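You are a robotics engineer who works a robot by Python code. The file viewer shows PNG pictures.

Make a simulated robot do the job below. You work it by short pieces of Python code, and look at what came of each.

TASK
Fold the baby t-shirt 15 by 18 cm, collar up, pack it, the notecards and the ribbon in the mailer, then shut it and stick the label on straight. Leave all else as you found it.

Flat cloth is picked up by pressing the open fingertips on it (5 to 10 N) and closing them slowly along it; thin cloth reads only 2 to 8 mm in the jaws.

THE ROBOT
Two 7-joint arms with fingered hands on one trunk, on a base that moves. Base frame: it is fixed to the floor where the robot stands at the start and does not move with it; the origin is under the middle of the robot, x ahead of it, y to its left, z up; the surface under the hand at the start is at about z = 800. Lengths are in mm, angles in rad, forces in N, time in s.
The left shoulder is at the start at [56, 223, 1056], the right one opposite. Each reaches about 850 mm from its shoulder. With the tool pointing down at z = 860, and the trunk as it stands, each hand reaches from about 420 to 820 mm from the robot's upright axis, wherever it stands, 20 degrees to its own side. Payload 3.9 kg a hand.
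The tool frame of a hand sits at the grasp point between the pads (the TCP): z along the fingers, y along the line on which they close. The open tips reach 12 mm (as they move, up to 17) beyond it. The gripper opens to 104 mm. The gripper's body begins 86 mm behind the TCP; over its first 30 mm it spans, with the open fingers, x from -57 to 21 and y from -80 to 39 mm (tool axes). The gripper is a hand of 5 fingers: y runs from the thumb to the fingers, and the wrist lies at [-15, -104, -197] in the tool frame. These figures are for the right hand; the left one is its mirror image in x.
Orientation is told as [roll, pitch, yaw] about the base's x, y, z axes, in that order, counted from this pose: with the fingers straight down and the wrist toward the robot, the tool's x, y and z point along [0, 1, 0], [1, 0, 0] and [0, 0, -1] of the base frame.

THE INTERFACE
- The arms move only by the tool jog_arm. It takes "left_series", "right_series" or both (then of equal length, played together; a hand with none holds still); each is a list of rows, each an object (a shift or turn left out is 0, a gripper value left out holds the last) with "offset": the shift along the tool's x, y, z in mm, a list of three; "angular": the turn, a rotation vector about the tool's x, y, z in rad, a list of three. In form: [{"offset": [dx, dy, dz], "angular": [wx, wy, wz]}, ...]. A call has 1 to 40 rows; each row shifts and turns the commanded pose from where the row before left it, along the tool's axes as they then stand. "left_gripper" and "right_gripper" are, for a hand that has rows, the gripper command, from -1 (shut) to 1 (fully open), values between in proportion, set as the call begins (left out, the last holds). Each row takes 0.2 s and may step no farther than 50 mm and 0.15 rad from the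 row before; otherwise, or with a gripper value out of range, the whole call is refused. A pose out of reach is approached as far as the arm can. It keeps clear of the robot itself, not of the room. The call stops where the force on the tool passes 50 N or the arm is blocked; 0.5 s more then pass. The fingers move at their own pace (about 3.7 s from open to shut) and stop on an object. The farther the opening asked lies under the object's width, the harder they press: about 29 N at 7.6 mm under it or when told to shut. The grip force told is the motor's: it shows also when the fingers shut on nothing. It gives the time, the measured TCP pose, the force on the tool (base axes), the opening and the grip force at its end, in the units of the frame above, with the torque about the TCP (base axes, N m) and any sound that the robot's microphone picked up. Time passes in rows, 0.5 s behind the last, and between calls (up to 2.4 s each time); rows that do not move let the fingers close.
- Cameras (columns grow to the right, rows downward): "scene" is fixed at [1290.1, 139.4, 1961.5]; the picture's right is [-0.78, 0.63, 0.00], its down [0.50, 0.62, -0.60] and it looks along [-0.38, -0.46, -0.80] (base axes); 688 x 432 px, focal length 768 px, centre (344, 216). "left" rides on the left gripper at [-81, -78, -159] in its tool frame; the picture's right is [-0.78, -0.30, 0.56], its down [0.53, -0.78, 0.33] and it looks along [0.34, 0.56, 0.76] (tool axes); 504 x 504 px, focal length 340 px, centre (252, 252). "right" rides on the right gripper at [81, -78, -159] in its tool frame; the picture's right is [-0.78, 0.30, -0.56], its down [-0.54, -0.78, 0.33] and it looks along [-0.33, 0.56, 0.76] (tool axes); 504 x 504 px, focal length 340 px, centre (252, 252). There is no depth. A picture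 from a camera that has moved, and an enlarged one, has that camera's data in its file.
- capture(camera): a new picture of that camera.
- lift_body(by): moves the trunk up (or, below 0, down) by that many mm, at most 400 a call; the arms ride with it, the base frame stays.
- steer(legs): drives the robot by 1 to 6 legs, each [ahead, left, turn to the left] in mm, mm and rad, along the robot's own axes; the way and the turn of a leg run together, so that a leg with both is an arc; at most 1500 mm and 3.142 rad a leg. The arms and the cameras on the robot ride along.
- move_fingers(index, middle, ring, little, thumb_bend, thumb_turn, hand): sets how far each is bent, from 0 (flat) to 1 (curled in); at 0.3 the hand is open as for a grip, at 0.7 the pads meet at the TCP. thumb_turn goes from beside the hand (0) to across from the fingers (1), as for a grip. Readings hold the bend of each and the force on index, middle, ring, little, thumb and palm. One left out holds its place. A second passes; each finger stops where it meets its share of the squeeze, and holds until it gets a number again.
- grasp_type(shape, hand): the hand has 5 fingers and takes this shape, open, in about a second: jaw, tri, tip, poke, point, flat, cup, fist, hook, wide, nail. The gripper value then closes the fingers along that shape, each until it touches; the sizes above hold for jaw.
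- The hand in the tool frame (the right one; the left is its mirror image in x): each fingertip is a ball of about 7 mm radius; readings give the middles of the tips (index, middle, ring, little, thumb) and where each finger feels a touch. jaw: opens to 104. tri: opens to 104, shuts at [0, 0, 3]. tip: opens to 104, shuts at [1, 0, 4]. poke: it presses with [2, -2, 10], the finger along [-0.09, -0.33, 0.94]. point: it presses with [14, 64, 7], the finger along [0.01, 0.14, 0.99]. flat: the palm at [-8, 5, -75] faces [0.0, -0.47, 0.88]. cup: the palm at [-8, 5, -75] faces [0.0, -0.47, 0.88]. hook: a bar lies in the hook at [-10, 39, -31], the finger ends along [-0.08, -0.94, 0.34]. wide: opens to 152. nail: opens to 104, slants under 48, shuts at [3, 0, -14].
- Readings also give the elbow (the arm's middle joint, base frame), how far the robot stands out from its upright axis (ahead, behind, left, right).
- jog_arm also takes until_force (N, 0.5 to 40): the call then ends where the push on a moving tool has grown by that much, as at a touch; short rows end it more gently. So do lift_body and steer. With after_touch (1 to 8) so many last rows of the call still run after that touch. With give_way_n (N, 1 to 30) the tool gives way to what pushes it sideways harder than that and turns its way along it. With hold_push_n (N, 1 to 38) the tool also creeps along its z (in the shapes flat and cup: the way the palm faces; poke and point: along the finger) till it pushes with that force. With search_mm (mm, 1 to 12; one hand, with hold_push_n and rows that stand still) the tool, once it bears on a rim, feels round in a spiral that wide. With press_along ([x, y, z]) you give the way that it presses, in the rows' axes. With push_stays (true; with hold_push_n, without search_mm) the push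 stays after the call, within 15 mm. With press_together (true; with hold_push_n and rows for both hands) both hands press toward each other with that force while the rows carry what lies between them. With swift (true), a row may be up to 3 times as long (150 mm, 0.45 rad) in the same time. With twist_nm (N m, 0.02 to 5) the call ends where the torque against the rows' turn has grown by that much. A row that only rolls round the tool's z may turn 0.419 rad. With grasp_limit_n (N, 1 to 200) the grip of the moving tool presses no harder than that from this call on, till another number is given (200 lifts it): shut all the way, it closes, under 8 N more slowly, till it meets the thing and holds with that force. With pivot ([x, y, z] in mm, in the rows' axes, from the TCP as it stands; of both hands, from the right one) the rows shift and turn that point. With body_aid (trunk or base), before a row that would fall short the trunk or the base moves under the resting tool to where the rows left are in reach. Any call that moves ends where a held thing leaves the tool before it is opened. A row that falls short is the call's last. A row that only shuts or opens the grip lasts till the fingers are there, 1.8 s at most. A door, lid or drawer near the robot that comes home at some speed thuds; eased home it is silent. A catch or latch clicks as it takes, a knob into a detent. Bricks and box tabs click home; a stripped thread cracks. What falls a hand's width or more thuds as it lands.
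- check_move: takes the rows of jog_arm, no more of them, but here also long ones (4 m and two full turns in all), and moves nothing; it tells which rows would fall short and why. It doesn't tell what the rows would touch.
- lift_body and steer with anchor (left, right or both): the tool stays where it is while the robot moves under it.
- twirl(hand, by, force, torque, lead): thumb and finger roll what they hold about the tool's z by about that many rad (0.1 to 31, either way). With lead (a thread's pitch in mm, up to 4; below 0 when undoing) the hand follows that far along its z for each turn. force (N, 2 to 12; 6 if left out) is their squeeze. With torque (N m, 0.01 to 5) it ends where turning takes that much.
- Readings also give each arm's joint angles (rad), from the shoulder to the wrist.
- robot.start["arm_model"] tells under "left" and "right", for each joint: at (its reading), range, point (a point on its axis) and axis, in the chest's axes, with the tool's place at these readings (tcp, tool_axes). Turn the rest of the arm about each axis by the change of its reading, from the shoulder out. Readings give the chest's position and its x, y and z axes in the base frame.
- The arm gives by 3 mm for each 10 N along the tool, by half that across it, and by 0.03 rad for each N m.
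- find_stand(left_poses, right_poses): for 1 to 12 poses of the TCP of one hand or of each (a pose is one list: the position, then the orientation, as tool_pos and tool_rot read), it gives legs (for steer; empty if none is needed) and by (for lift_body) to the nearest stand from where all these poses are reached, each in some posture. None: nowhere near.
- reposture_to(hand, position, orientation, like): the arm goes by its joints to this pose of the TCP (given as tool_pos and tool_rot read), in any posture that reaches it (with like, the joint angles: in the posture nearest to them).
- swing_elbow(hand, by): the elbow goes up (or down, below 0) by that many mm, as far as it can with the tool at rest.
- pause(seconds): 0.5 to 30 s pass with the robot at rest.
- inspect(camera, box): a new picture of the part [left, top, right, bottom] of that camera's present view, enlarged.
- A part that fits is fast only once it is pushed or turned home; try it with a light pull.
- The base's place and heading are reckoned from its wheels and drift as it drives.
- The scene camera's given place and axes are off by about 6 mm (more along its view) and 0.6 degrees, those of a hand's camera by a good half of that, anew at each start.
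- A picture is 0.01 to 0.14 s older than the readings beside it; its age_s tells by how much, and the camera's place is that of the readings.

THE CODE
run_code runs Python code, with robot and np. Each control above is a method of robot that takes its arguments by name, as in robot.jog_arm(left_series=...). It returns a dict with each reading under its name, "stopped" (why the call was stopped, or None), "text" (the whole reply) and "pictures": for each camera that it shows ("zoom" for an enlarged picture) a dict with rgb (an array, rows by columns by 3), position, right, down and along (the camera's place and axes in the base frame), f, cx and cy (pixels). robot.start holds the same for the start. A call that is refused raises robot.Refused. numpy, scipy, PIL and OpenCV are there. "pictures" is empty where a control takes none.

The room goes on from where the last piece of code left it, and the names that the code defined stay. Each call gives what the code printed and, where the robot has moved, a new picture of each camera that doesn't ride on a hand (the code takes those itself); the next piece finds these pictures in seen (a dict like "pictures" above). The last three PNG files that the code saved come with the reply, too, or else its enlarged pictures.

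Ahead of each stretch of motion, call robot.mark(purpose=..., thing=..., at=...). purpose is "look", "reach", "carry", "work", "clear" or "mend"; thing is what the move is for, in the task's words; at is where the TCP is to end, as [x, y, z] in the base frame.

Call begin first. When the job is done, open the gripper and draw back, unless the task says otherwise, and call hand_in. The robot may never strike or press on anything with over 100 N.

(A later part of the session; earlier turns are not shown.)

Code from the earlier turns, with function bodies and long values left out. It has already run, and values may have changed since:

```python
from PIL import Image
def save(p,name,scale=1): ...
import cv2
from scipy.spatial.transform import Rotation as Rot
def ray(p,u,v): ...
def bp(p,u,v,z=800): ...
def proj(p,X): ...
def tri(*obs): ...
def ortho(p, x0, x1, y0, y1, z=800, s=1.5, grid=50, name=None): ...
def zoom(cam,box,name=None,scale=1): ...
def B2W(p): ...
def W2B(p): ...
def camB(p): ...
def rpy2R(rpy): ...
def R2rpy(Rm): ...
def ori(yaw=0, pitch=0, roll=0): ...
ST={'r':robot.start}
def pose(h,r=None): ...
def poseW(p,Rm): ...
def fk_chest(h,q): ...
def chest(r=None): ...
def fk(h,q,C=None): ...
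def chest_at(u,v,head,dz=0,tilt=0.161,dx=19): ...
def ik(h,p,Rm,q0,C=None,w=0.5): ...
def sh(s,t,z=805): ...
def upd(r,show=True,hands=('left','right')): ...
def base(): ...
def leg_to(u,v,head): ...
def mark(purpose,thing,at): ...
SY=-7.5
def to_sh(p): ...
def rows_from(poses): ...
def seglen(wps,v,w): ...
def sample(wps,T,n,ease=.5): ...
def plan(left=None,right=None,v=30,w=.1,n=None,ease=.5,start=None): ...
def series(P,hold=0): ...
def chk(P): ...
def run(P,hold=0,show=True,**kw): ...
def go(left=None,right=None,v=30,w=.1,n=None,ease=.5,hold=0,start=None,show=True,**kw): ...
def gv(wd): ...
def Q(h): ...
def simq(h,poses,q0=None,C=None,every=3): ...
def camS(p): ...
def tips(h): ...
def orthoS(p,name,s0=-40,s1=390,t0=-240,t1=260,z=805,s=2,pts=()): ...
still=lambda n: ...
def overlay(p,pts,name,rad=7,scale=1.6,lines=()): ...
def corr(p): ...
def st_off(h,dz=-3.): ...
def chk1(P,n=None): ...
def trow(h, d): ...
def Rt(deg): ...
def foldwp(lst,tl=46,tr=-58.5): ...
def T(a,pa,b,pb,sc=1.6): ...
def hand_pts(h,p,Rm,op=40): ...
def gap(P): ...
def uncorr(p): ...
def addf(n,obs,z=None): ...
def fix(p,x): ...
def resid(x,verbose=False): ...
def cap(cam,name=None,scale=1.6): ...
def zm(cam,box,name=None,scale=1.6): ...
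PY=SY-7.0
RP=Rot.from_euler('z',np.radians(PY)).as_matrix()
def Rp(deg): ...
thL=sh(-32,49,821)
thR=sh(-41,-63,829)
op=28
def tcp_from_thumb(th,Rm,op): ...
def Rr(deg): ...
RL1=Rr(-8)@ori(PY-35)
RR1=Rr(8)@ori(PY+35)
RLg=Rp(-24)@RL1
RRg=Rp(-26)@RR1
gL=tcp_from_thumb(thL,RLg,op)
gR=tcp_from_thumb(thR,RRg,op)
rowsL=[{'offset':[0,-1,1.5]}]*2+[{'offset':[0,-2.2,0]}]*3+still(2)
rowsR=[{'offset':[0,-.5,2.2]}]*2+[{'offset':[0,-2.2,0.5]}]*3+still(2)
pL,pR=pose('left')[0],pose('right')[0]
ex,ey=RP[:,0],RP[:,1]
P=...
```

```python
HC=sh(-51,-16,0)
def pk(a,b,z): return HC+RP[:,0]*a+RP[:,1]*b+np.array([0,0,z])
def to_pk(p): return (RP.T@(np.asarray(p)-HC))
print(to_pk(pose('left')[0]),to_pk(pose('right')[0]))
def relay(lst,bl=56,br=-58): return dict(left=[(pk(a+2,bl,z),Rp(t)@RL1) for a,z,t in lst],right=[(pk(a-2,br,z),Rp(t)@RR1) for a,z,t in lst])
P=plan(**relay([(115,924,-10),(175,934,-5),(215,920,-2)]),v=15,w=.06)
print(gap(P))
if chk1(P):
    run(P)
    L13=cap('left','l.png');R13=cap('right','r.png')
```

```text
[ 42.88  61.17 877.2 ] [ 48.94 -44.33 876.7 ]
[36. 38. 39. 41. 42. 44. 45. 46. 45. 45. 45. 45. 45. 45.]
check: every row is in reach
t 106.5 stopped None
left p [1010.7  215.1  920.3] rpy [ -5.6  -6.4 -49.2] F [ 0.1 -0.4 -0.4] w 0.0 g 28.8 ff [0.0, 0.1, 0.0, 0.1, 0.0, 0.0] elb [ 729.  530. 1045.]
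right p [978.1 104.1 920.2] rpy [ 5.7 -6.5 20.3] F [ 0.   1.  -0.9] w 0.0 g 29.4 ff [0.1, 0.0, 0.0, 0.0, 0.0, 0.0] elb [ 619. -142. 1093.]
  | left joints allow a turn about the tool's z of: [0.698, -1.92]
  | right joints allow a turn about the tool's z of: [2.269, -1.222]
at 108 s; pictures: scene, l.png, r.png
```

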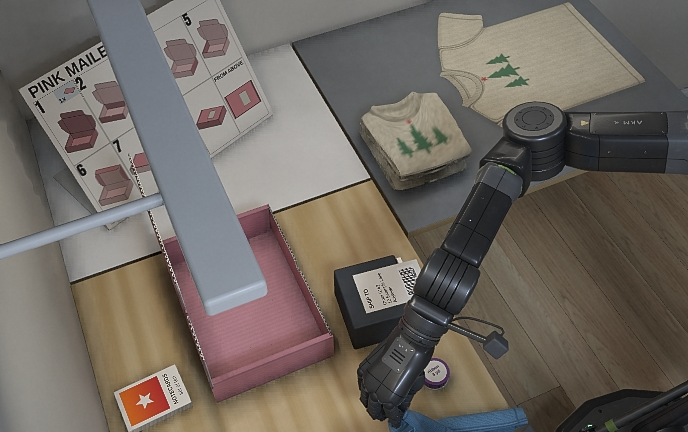

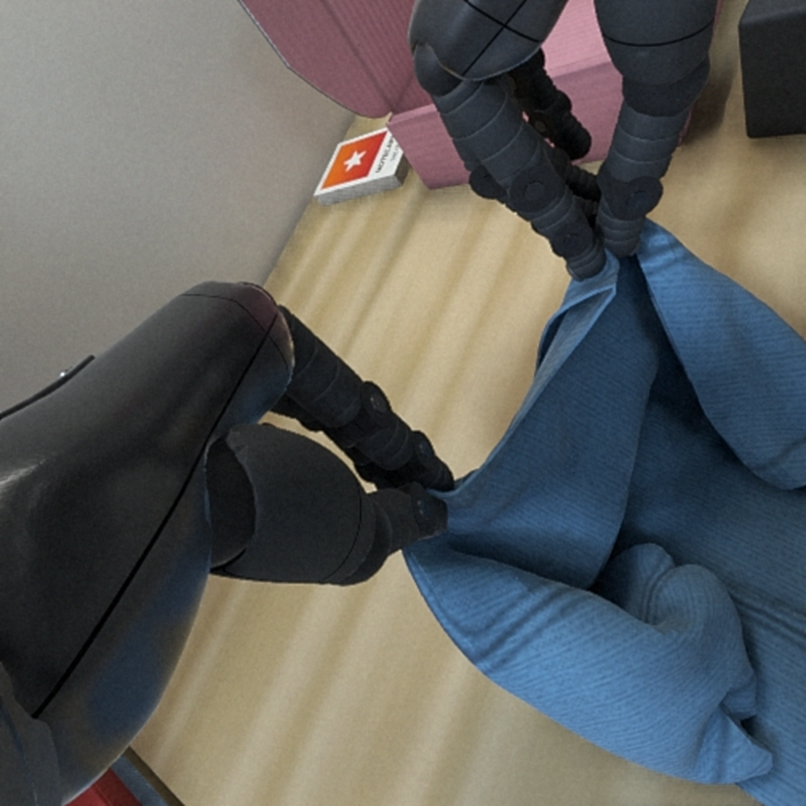

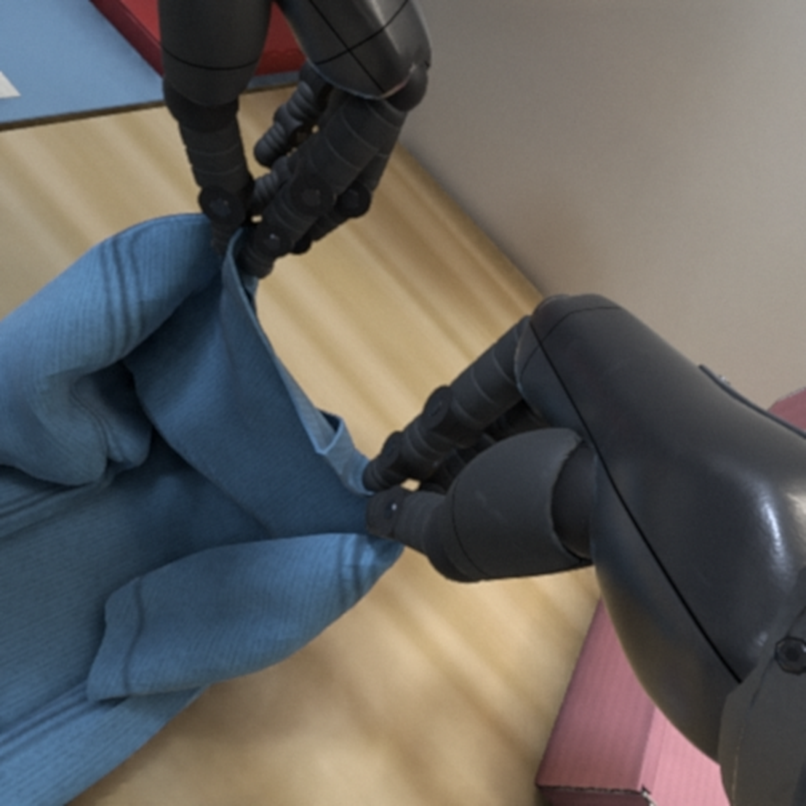

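```python
def camP(p):
    q=dict(p); q['position']=RP.T@(p['position']-HC)
    for k in('right','down','along'): q[k]=RP.T@p[k]
    return q
def orthoP(p,z=815,a0=-30,a1=260,b0=-120,b1=120,s=3,pts=()):
    im=ortho(camP(p),a0,a1,b0,b1,z=z,s=s,grid=25)
    for P_ in pts:
        a,b,_=to_pk(P_); cv2.circle(im,(int((b1-b)*s),int((a1-a)*s)),int(7*s),(255,0,0),1)
    return im
Image.fromarray(np.hstack([orthoP(L13),orthoP(R13)])).save('a.png')
S13=zm('scene',[380,370,540,432],'b.png',1.4)
```

```text
at 110 s; pictures: a.png, b.png
```

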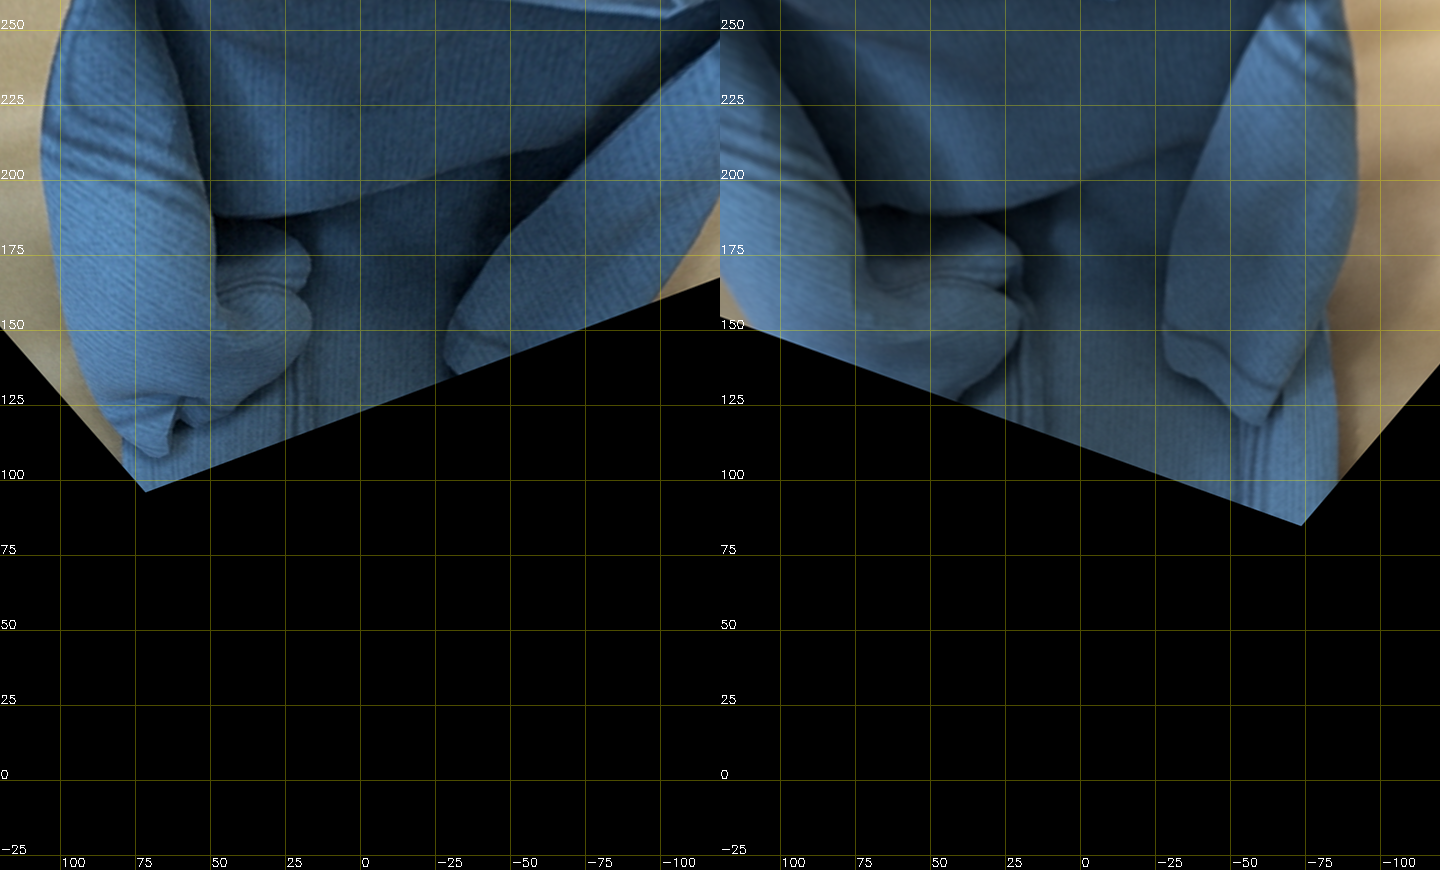

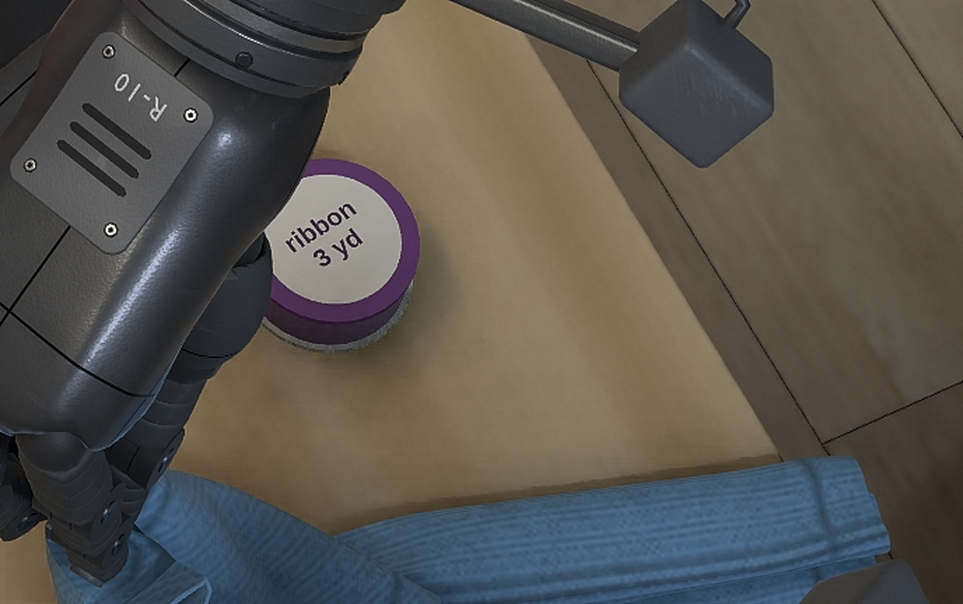

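```python
P=plan(**relay([(155,930,-7),(108,908,-14),(76,873,-22),(60,842,-30)],bl=52,br=-58),v=15,w=.06)
if chk1(P):
    run(P)
    L14=cap('left','l.png');R14=cap('right','r.png')
    Image.fromarray(np.hstack([orthoP(L14),orthoP(R14)])).save('a.png')
```

```text
check: every row is in reach
t 113.0 stopped None
left p [858.9 249.8 842.6] rpy [ 12.3 -28.4 -54.7] F [ 0.2  0.1 -0.1] w 0.0 g 29.2 ff [0.0, 0.0, 0.1, 0.0, 0.1, 0.0] elb [594. 654. 928.]
right p [827.6 144.7 841.8] rpy [-12.2 -28.3  25.6] F [-0.7  0.4 -0.6] w 0.0 g 29.3 ff [0.0, 0.0, 0.0, 0.1, 0.1, 0.0] elb [ 518. -182.  996.]
  | left joints allow a turn about the tool's z of: [0.698, -1.222]
  | right joints allow a turn about the tool's z of: [1.92, -1.222]
at 113 s; pictures: scene, l.png, r.png, a.png
```

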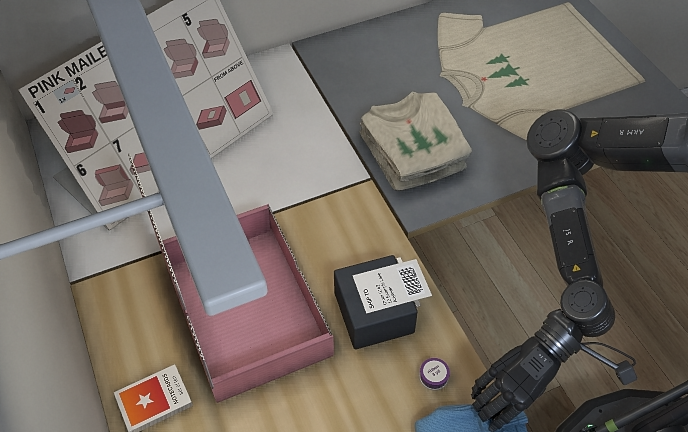

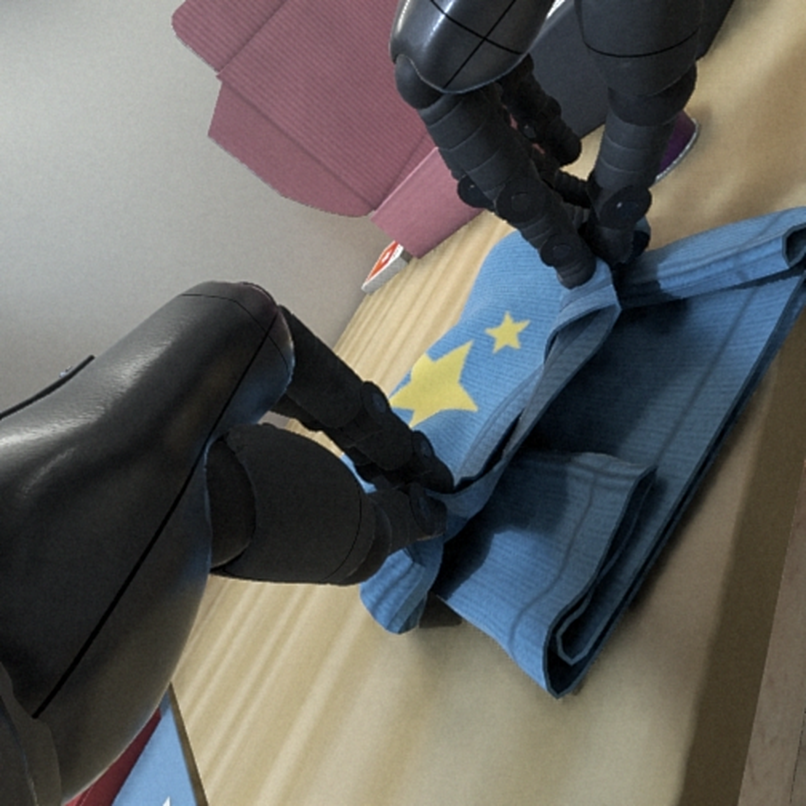

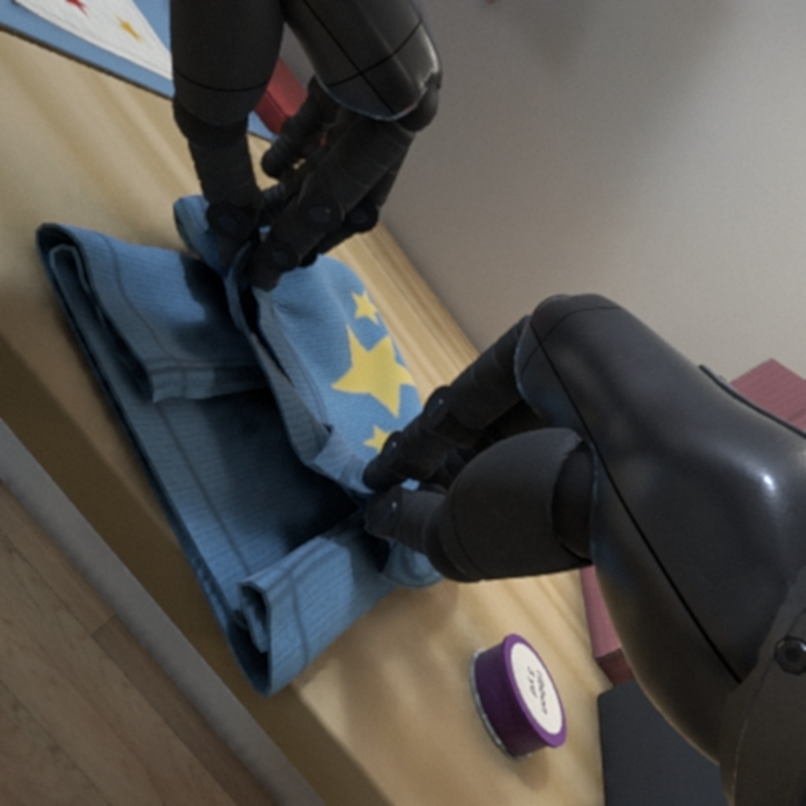

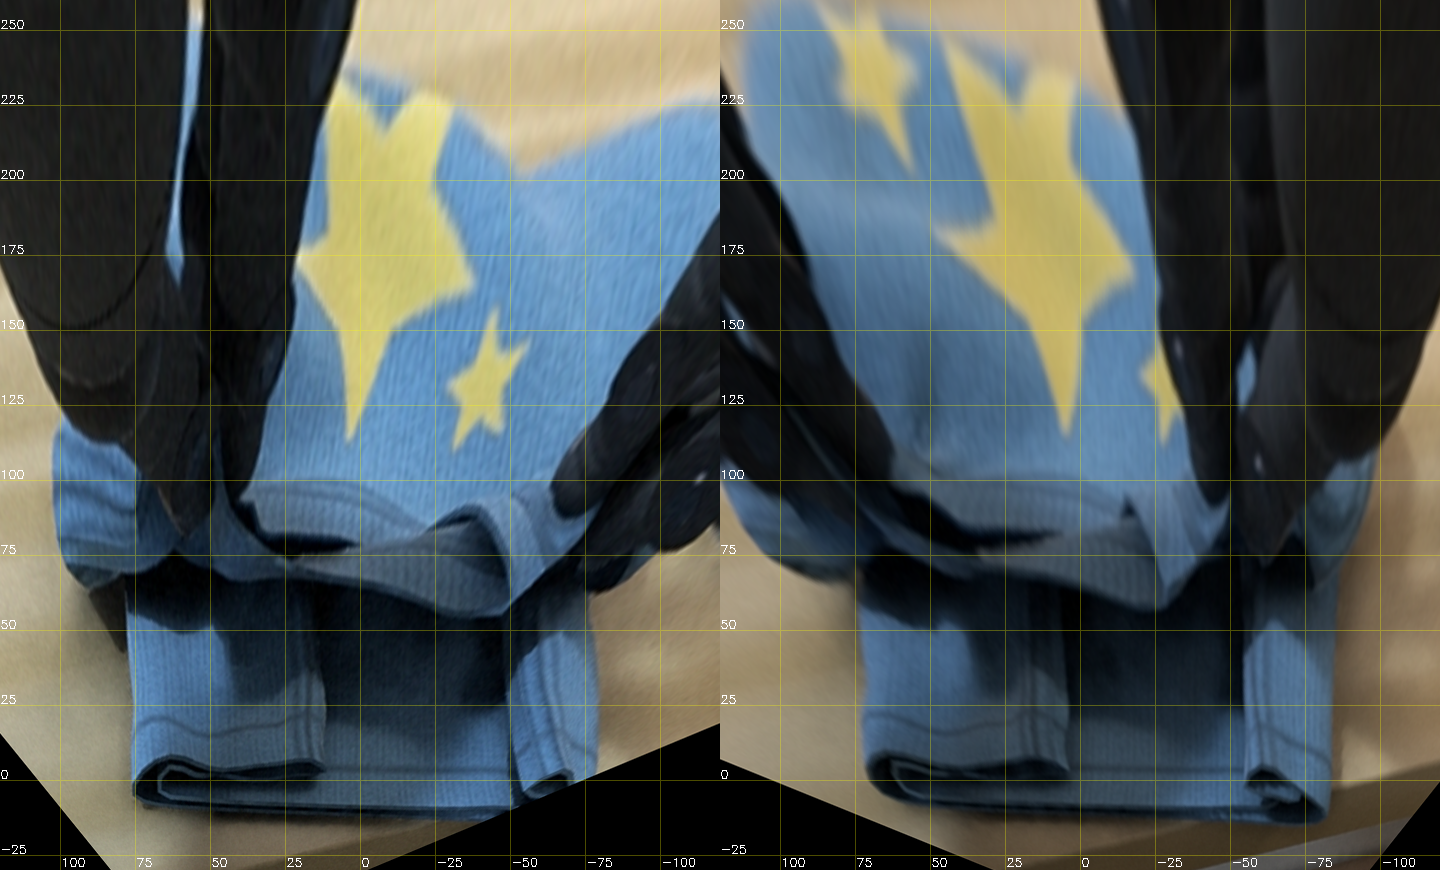

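```python
go(left=[(pk(60,46,836),Rp(-32)@RL1)],right=[(pk(56,-52,836),Rp(-32)@RR1)],n=2,show=False)
mark('reach','baby t-shirt, both sides',pk(100,85,905))
Lw=[(pk(57,47,838),Rp(-32)@RL1),(pk(42,52,850),Rp(-28)@RL1),(pk(45,70,895),Rp(-12)@ori(PY-42)),(pk(95,100,935),ori(PY-55))]
Rw=[(pk(53,-53,838),Rp(-32)@RR1),(pk(38,-58,850),Rp(-28)@RR1),(pk(42,-76,895),Rp(-12)@ori(PY+42)),(pk(95,-100,935),ori(PY+55))]
P={'left':sample([pose('left')]+Lw,np.array([3,3,4,5.]),15,.3),'right':sample([pose('right')]+Rw,np.array([3,3,4,5.]),15,.3)}
print(gap(P))
if chk1(P):
    run(P,left_gripper=gv(22),right_gripper=gv(22))
    L15=cap('left','l.png');R15=cap('right','r.png')
    Image.fromarray(np.hstack([orthoP(L15,820),orthoP(R15,820)])).save('a.png')
```

```text
[ 29.  29.  30.  31.  32.  36.  40.  42.  46.  53.  60.  68.  77.  86.  94. 101.]
check: every row is in reach
t 117.8 stopped None
left p [902.8 287.6 935.6] rpy [  0.2   0.1 -69.8] F [-0.  -0.3  0. ] w 23.5 g 0.1 ff [0.0, 0.0, 0.0, 0.0, 0.1, 0.0] elb [ 704.  624. 1049.]
right p [853.9  94.5 935.3] rpy [ 0.1  0.  40.7] F [-0.1  0.2 -0.6] w 22.2 g 0.0 ff [0.0, 0.0, 0.0, 0.0, 0.1, 0.0] elb [ 568. -198. 1113.]
  | left joints allow a turn about the tool's z of: [1.745, -3.491]
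  | right joints allow a turn about the tool's z of: [3.142, -2.967]
at 118 s; pictures: scene, l.png, r.png, a.png
```

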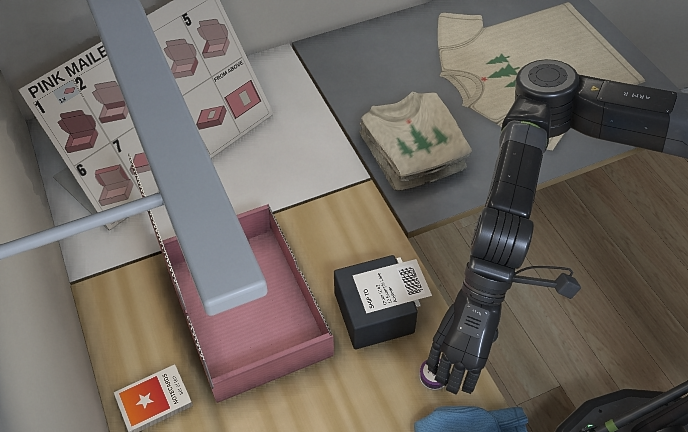

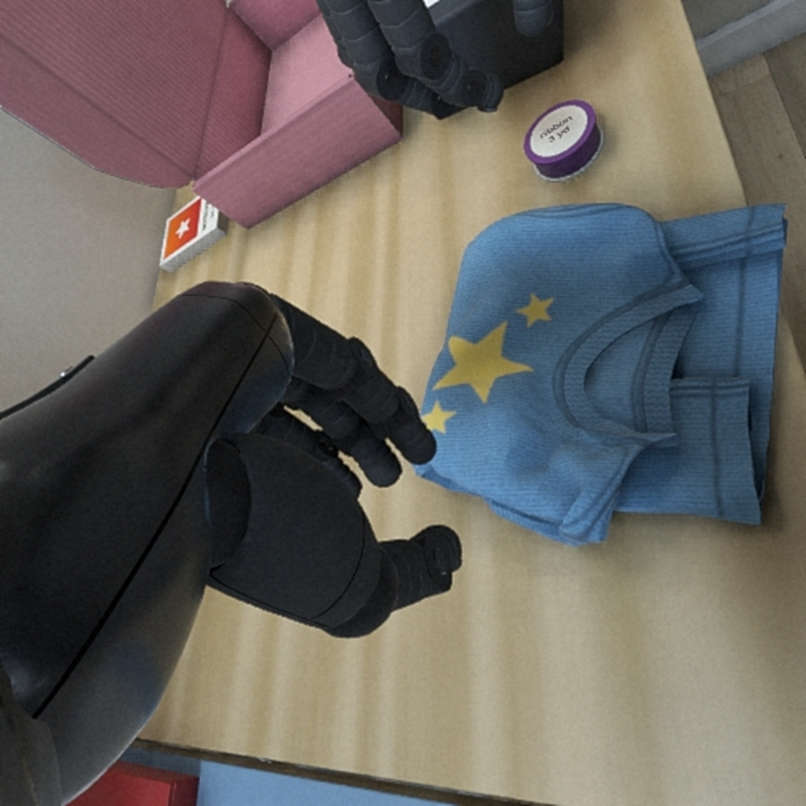

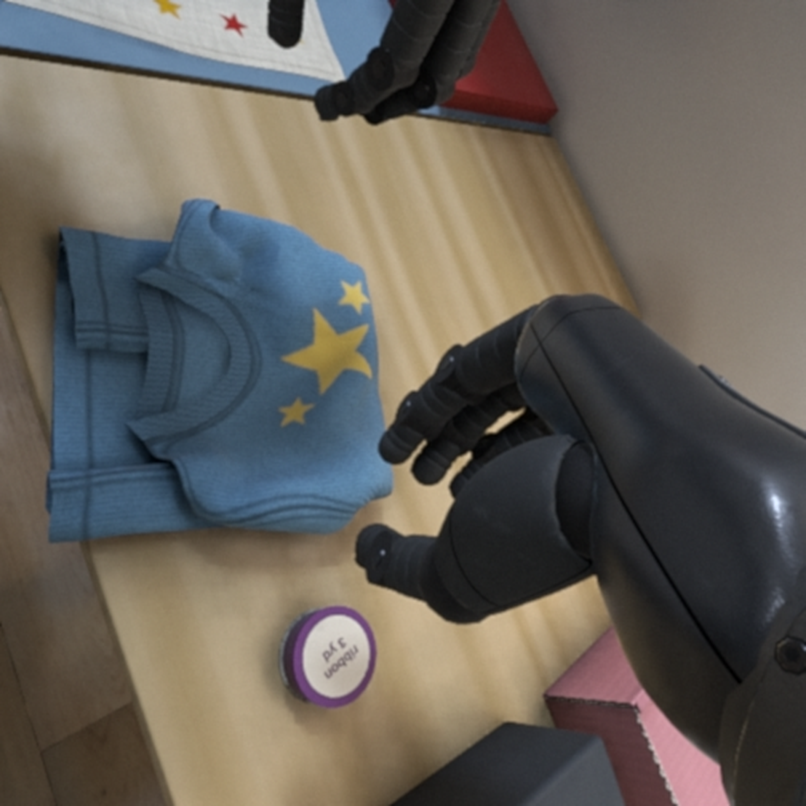

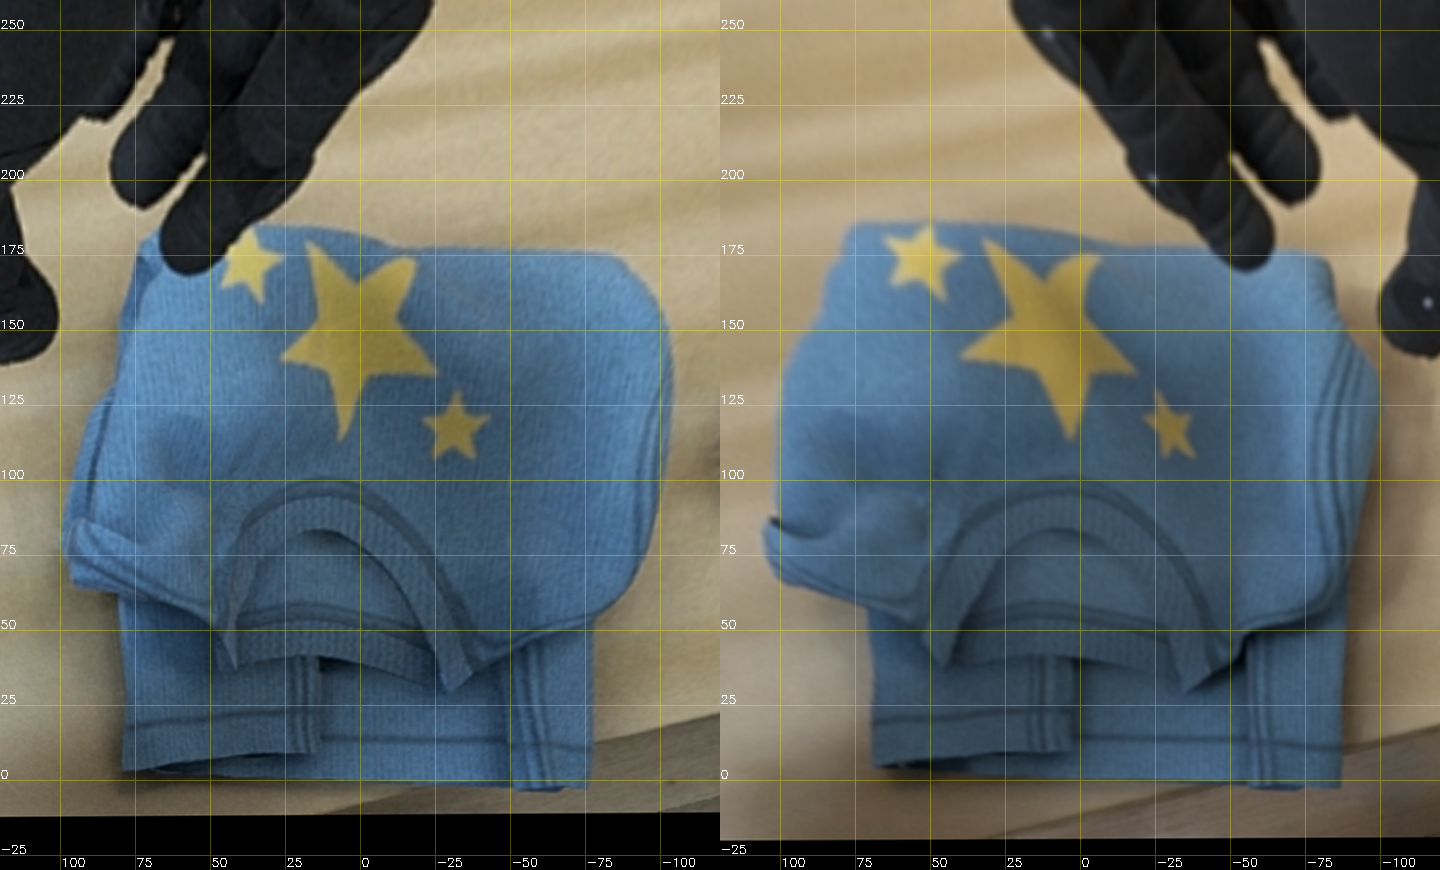

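```python
zl=zm('left',[250,110,504,364],'l.png',2); zr=zm('right',[10,110,260,360],'r.png',2)
for nm,pa,pb in [('star collar tip',(532,368),(283,360)),('star L',(484,402),(317,308)),('star R',(506,321),(320,394)),('small R',(535,310),(295,411)),('collar tip R',(703,297),(128,425)),('collar tip L',(677,439),(138,275)),('hem L',(760,524),(62,229)),('hem R',(785,204),(52,541)),('L bulge corner',(604,541),(186,203))]:
    X,res=T(L15,pa,R15,pb); print(nm,to_pk(X).round(1),np.round(res,1))
```

```text
star collar tip [115.7   4.  817. ] [0. 0.]
star L [133.2  31.  835.4] [0.5 0.5]
star R [130.5 -21.6 828.7] [0.4 0.4]
small R [116.  -30.1 823.1] [0.3 0.3]
collar tip R [ 30.9 -33.5 812.9] [0. 0.]
collar tip L [ 37.   44.7 823.9] [0.9 0.9]
hem L [  5.1  76.8 807.2] [1. 1.]
hem R [ -1.7 -84.4 807.7] [0.7 0.7]
L bulge corner [ 64.8  95.6 825. ] [1.1 1.1]
at 118 s; pictures: l.png, r.png
```

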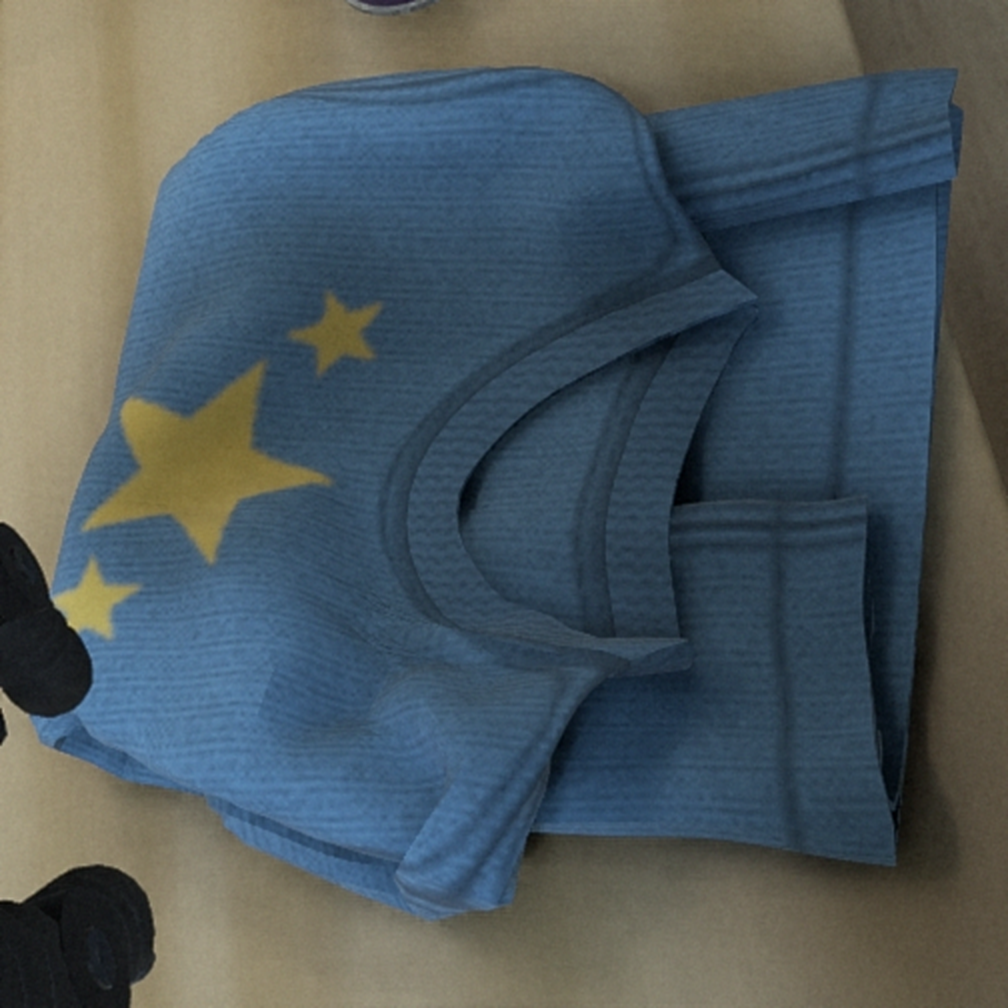

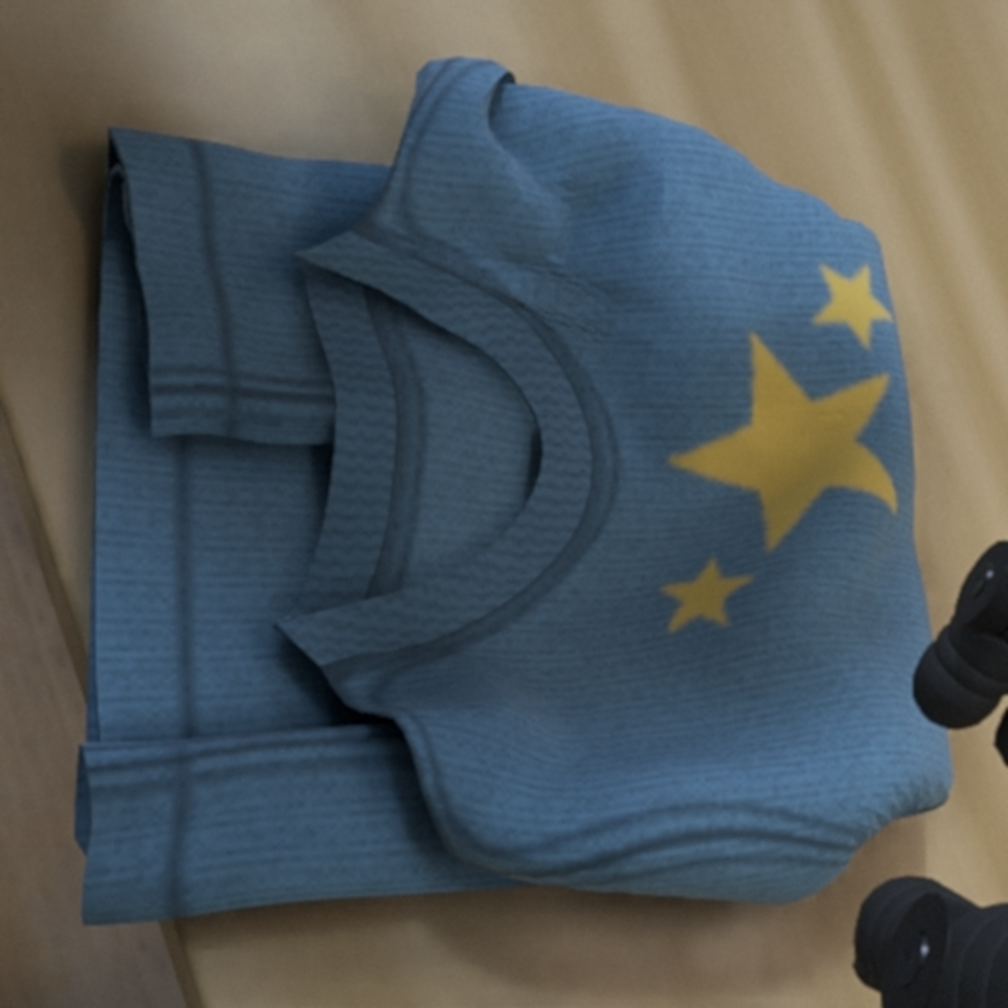

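```python
mark('work','baby t-shirt, tuck the sides in',pk(85,200,850))
P=plan(left=[(pk(85,205,880),ori(PY-90,8))],right=[(pk(98,-205,880),ori(PY+90,8))],v=22,w=.1)
if chk1(P):
    run(P,left_gripper=gv(70),right_gripper=gv(70))
    r=upd(robot.grasp_type(shape='flat',hand='left'),False)
    r=upd(robot.grasp_type(shape='flat',hand='right'))
    for h in('left','right'): print(h,ST['r'][h+'_fingertips'],[to_pk(t).round(0).tolist() for t in tips(h)])
    L16=cap('left','l.png');R16=cap('right','r.png')
```

```text
check: every row is in reach
t 119.7 stopped None
left p [920.3 391.7 879. ] rpy [   0.     8.  -104.5] F [-0.4 -0.2 -0.1] w 68.8 g 0.1 ff [0.0, 0.0, 0.1, 0.0, 0.0, 0.1] elb [ 703.  631. 1052.]
right p [830.   -8.7 879.8] rpy [-0.2  7.9 75.4] F [ 0.5 -0.1  0.3] w 70.7 g 0.0 ff [0.0, 0.0, 0.1, 0.0, 0.1, 0.0] elb [ 547. -210. 1102.]
  | left joints allow a turn about the tool's z of: [1.745, -2.443]
  | right joints allow a turn about the tool's z of: [3.491, -2.269]
t 121.5 stopped None
left p [920.6 391.5 879.2] rpy [   0.     7.8 -104.4] F [-0.  -0.2 -0.4] w 96.0 g 0.0 ff [0.0, 0.1, 0.0, 0.0, 0.0, 0.0] elb [ 703.  631. 1052.]
right p [830.2  -8.6 879.8] rpy [-0.2  8.  75.3] F [ 0.3 -0.1  0.2] w 96.0 g 0.0 ff [0.1, 0.1, 0.0, 0.0, 0.0, 0.0] elb [ 547. -210. 1102.]
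left [[-12.0, 95.3, -24.7], [11.2, 106.1, -19.4], [32.8, 98.1, -24.4], [54.1, 73.1, -31.4], [-42.4, 56.2, -46.9]] [[74.0, 107.0, 891.0], [97.0, 97.0, 884.0], [119.0, 104.0, 890.0], [140.0, 128.0, 900.0], [43.0, 143.0, 918.0]]
right [[11.0, 91.9, -20.2], [-10.7, 100.7, -14.8], [-32.3, 95.0, -20.7], [-53.6, 71.9, -30.8], [45.4, 53.4, -45.7]] [[88.0, -111.0, 887.0], [109.0, -104.0, 880.0], [131.0, -108.0, 887.0], [152.0, -130.0, 900.0], [53.0, -146.0, 917.0]]
at 122 s; pictures: scene, l.png, r.png
```

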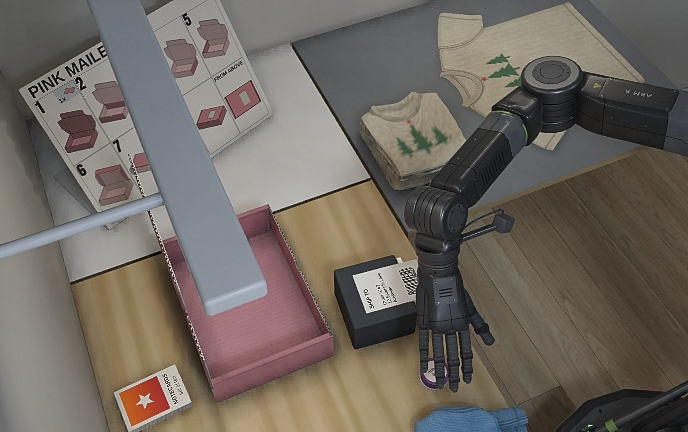

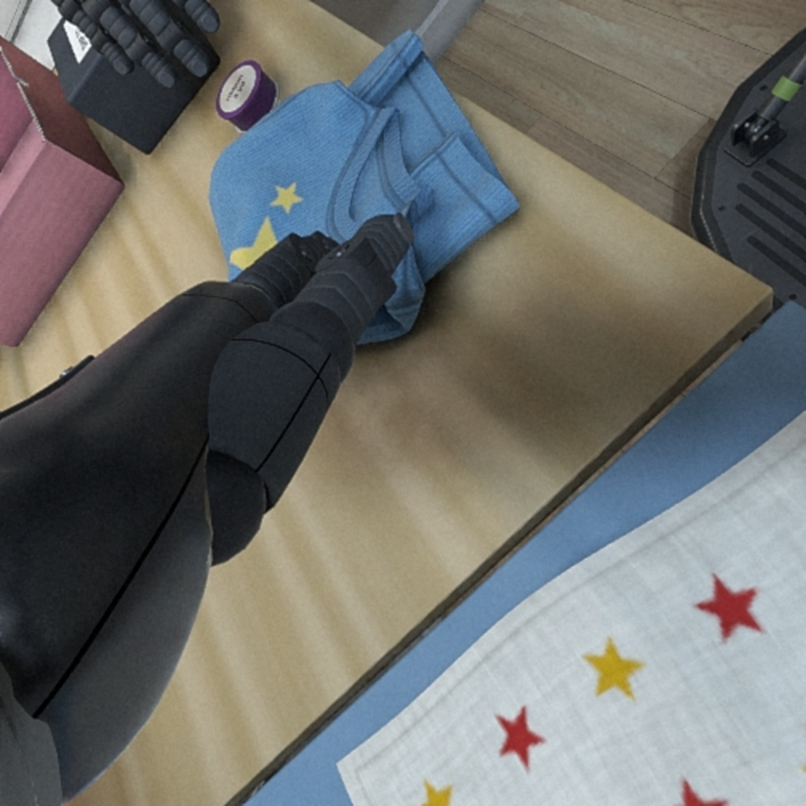

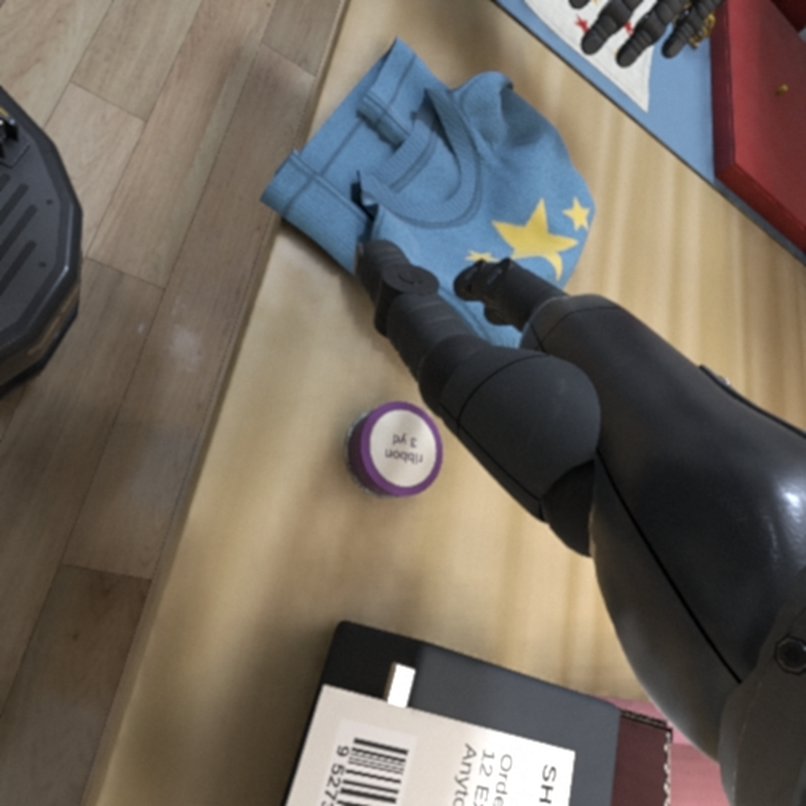

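```python
OL=ori(PY-90,8);OR=ori(PY+90,8)
go(left=[(pk(87,221,840),OL),(pk(87,219,812),OL),(pk(87,200,812),OL),(pk(87,167,813),OL)],right=[(pk(98,-215,845),OR),(pk(98,-213,817),OR),(pk(98,-194,817),OR),(pk(98,-161,818),OR)],v=9)
for h in('left','right'): print(h,[to_pk(t).round(0).tolist() for t in tips(h)])
L16=cap('left','l.png');R16=cap('right','r.png')
```

```text
t 125.7 stopped None
left p [912.8 355.  812.7] rpy [   0.     8.3 -104.4] F [ 0.  -0.1  0. ] w 96.0 g 0.1 ff [0.0, 0.1, 0.0, 0.0, 0.0, 0.0] elb [ 701.  606. 1023.]
right p [839.9  35.  818.3] rpy [ 0.   8.  75.8] F [ 0.2 -0.4  0.2] w 0.0 g 0.0 ff [0.0, 0.1, 0.1, 0.0, 0.0, 0.0] elb [ 570. -185. 1073.]
  | left joints allow a turn about the tool's z of: [1.222, -2.618]
  | right joints allow a turn about the tool's z of: [3.491, -2.269]
left [[75.0, 70.0, 823.0], [99.0, 60.0, 817.0], [120.0, 67.0, 823.0], [141.0, 90.0, 834.0], [46.0, 105.0, 851.0]]
right [[84.0, -62.0, 829.0], [108.0, -53.0, 822.0], [130.0, -61.0, 828.0], [151.0, -80.0, 843.0], [56.0, -99.0, 857.0]]
at 126 s; pictures: scene, l.png, r.png
```

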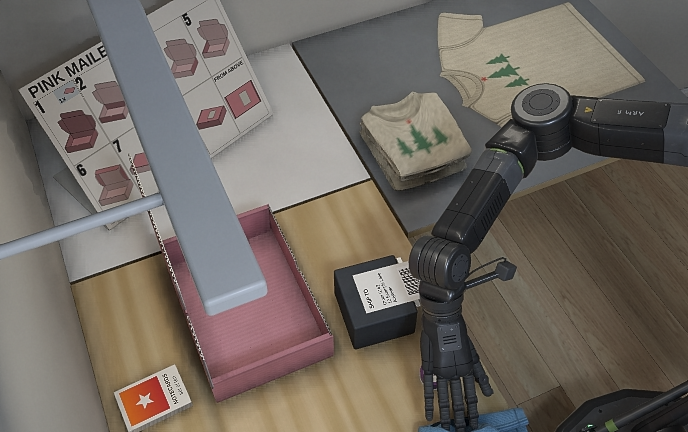

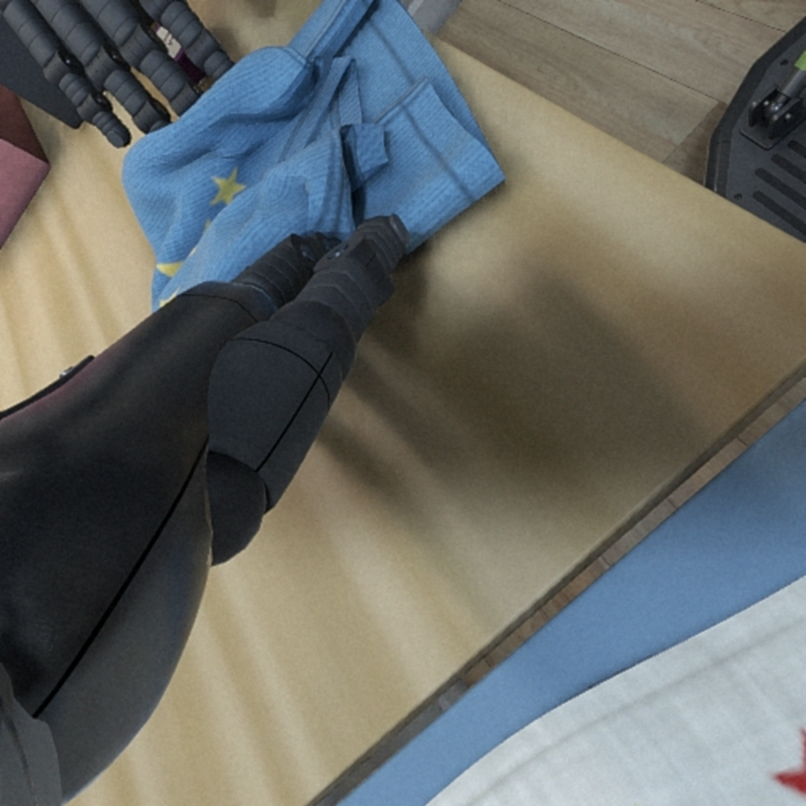

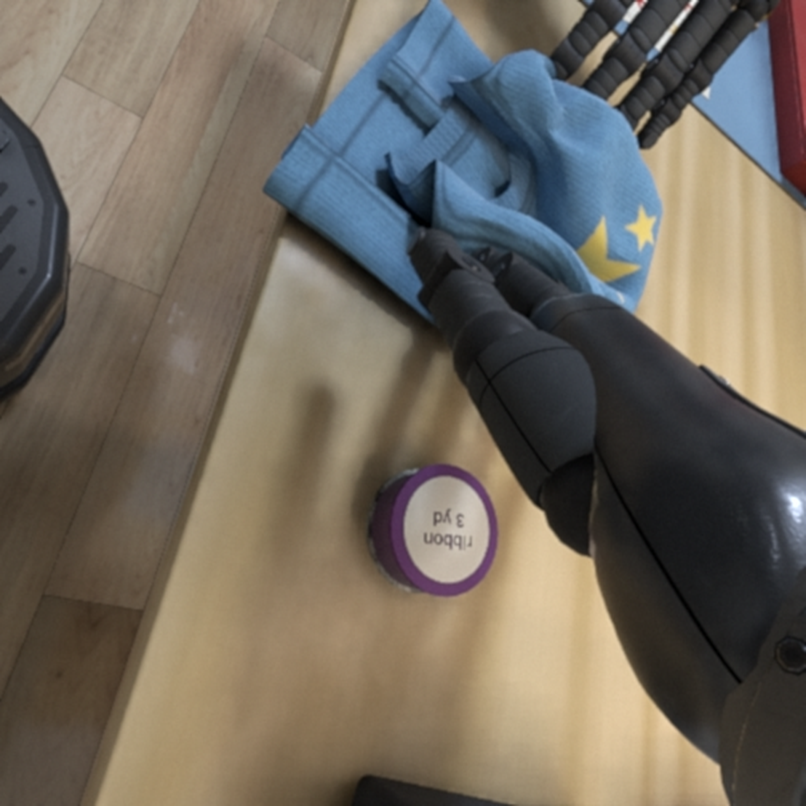

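```python
mark('clear','baby t-shirt',pk(87,215,880))
go(left=[(pk(87,180,820),OL),(pk(87,205,840),OL),(pk(87,200,890),OL)],right=[(pk(98,-174,825),OR),(pk(98,-199,845),OR),(pk(98,-195,895),OR)],v=12)
r=upd(robot.grasp_type(shape='jaw',hand='left'),False)
r=upd(robot.grasp_type(shape='jaw',hand='right'),False)
L17=cap('left','l.png');R17=cap('right','r.png')
Image.fromarray(np.hstack([orthoP(L17,825),orthoP(R17,825)])).save('a.png')
```

```text
t 128.0 stopped None
left p [919.9 386.9 890. ] rpy [  -0.2    7.9 -104.8] F [ 0.2 -0.  -0.7] w 96.0 g 0.1 ff [0.1, 0.0, 0.1, 0.1, 0.0, 0.0] elb [ 706.  627. 1055.]
right p [832.7   0.6 894.6] rpy [ 0.2  8.  75.4] F [ 0.3 -0.4 -0.1] w 0.0 g 0.0 ff [0.1, 0.1, 0.0, 0.0, 0.1, 0.0] elb [ 553. -207. 1107.]
  | left joints allow a turn about the tool's z of: [1.745, -2.443]
  | right joints allow a turn about the tool's z of: [3.491, -2.269]
at 130 s; pictures: scene, l.png, r.png, a.png
```

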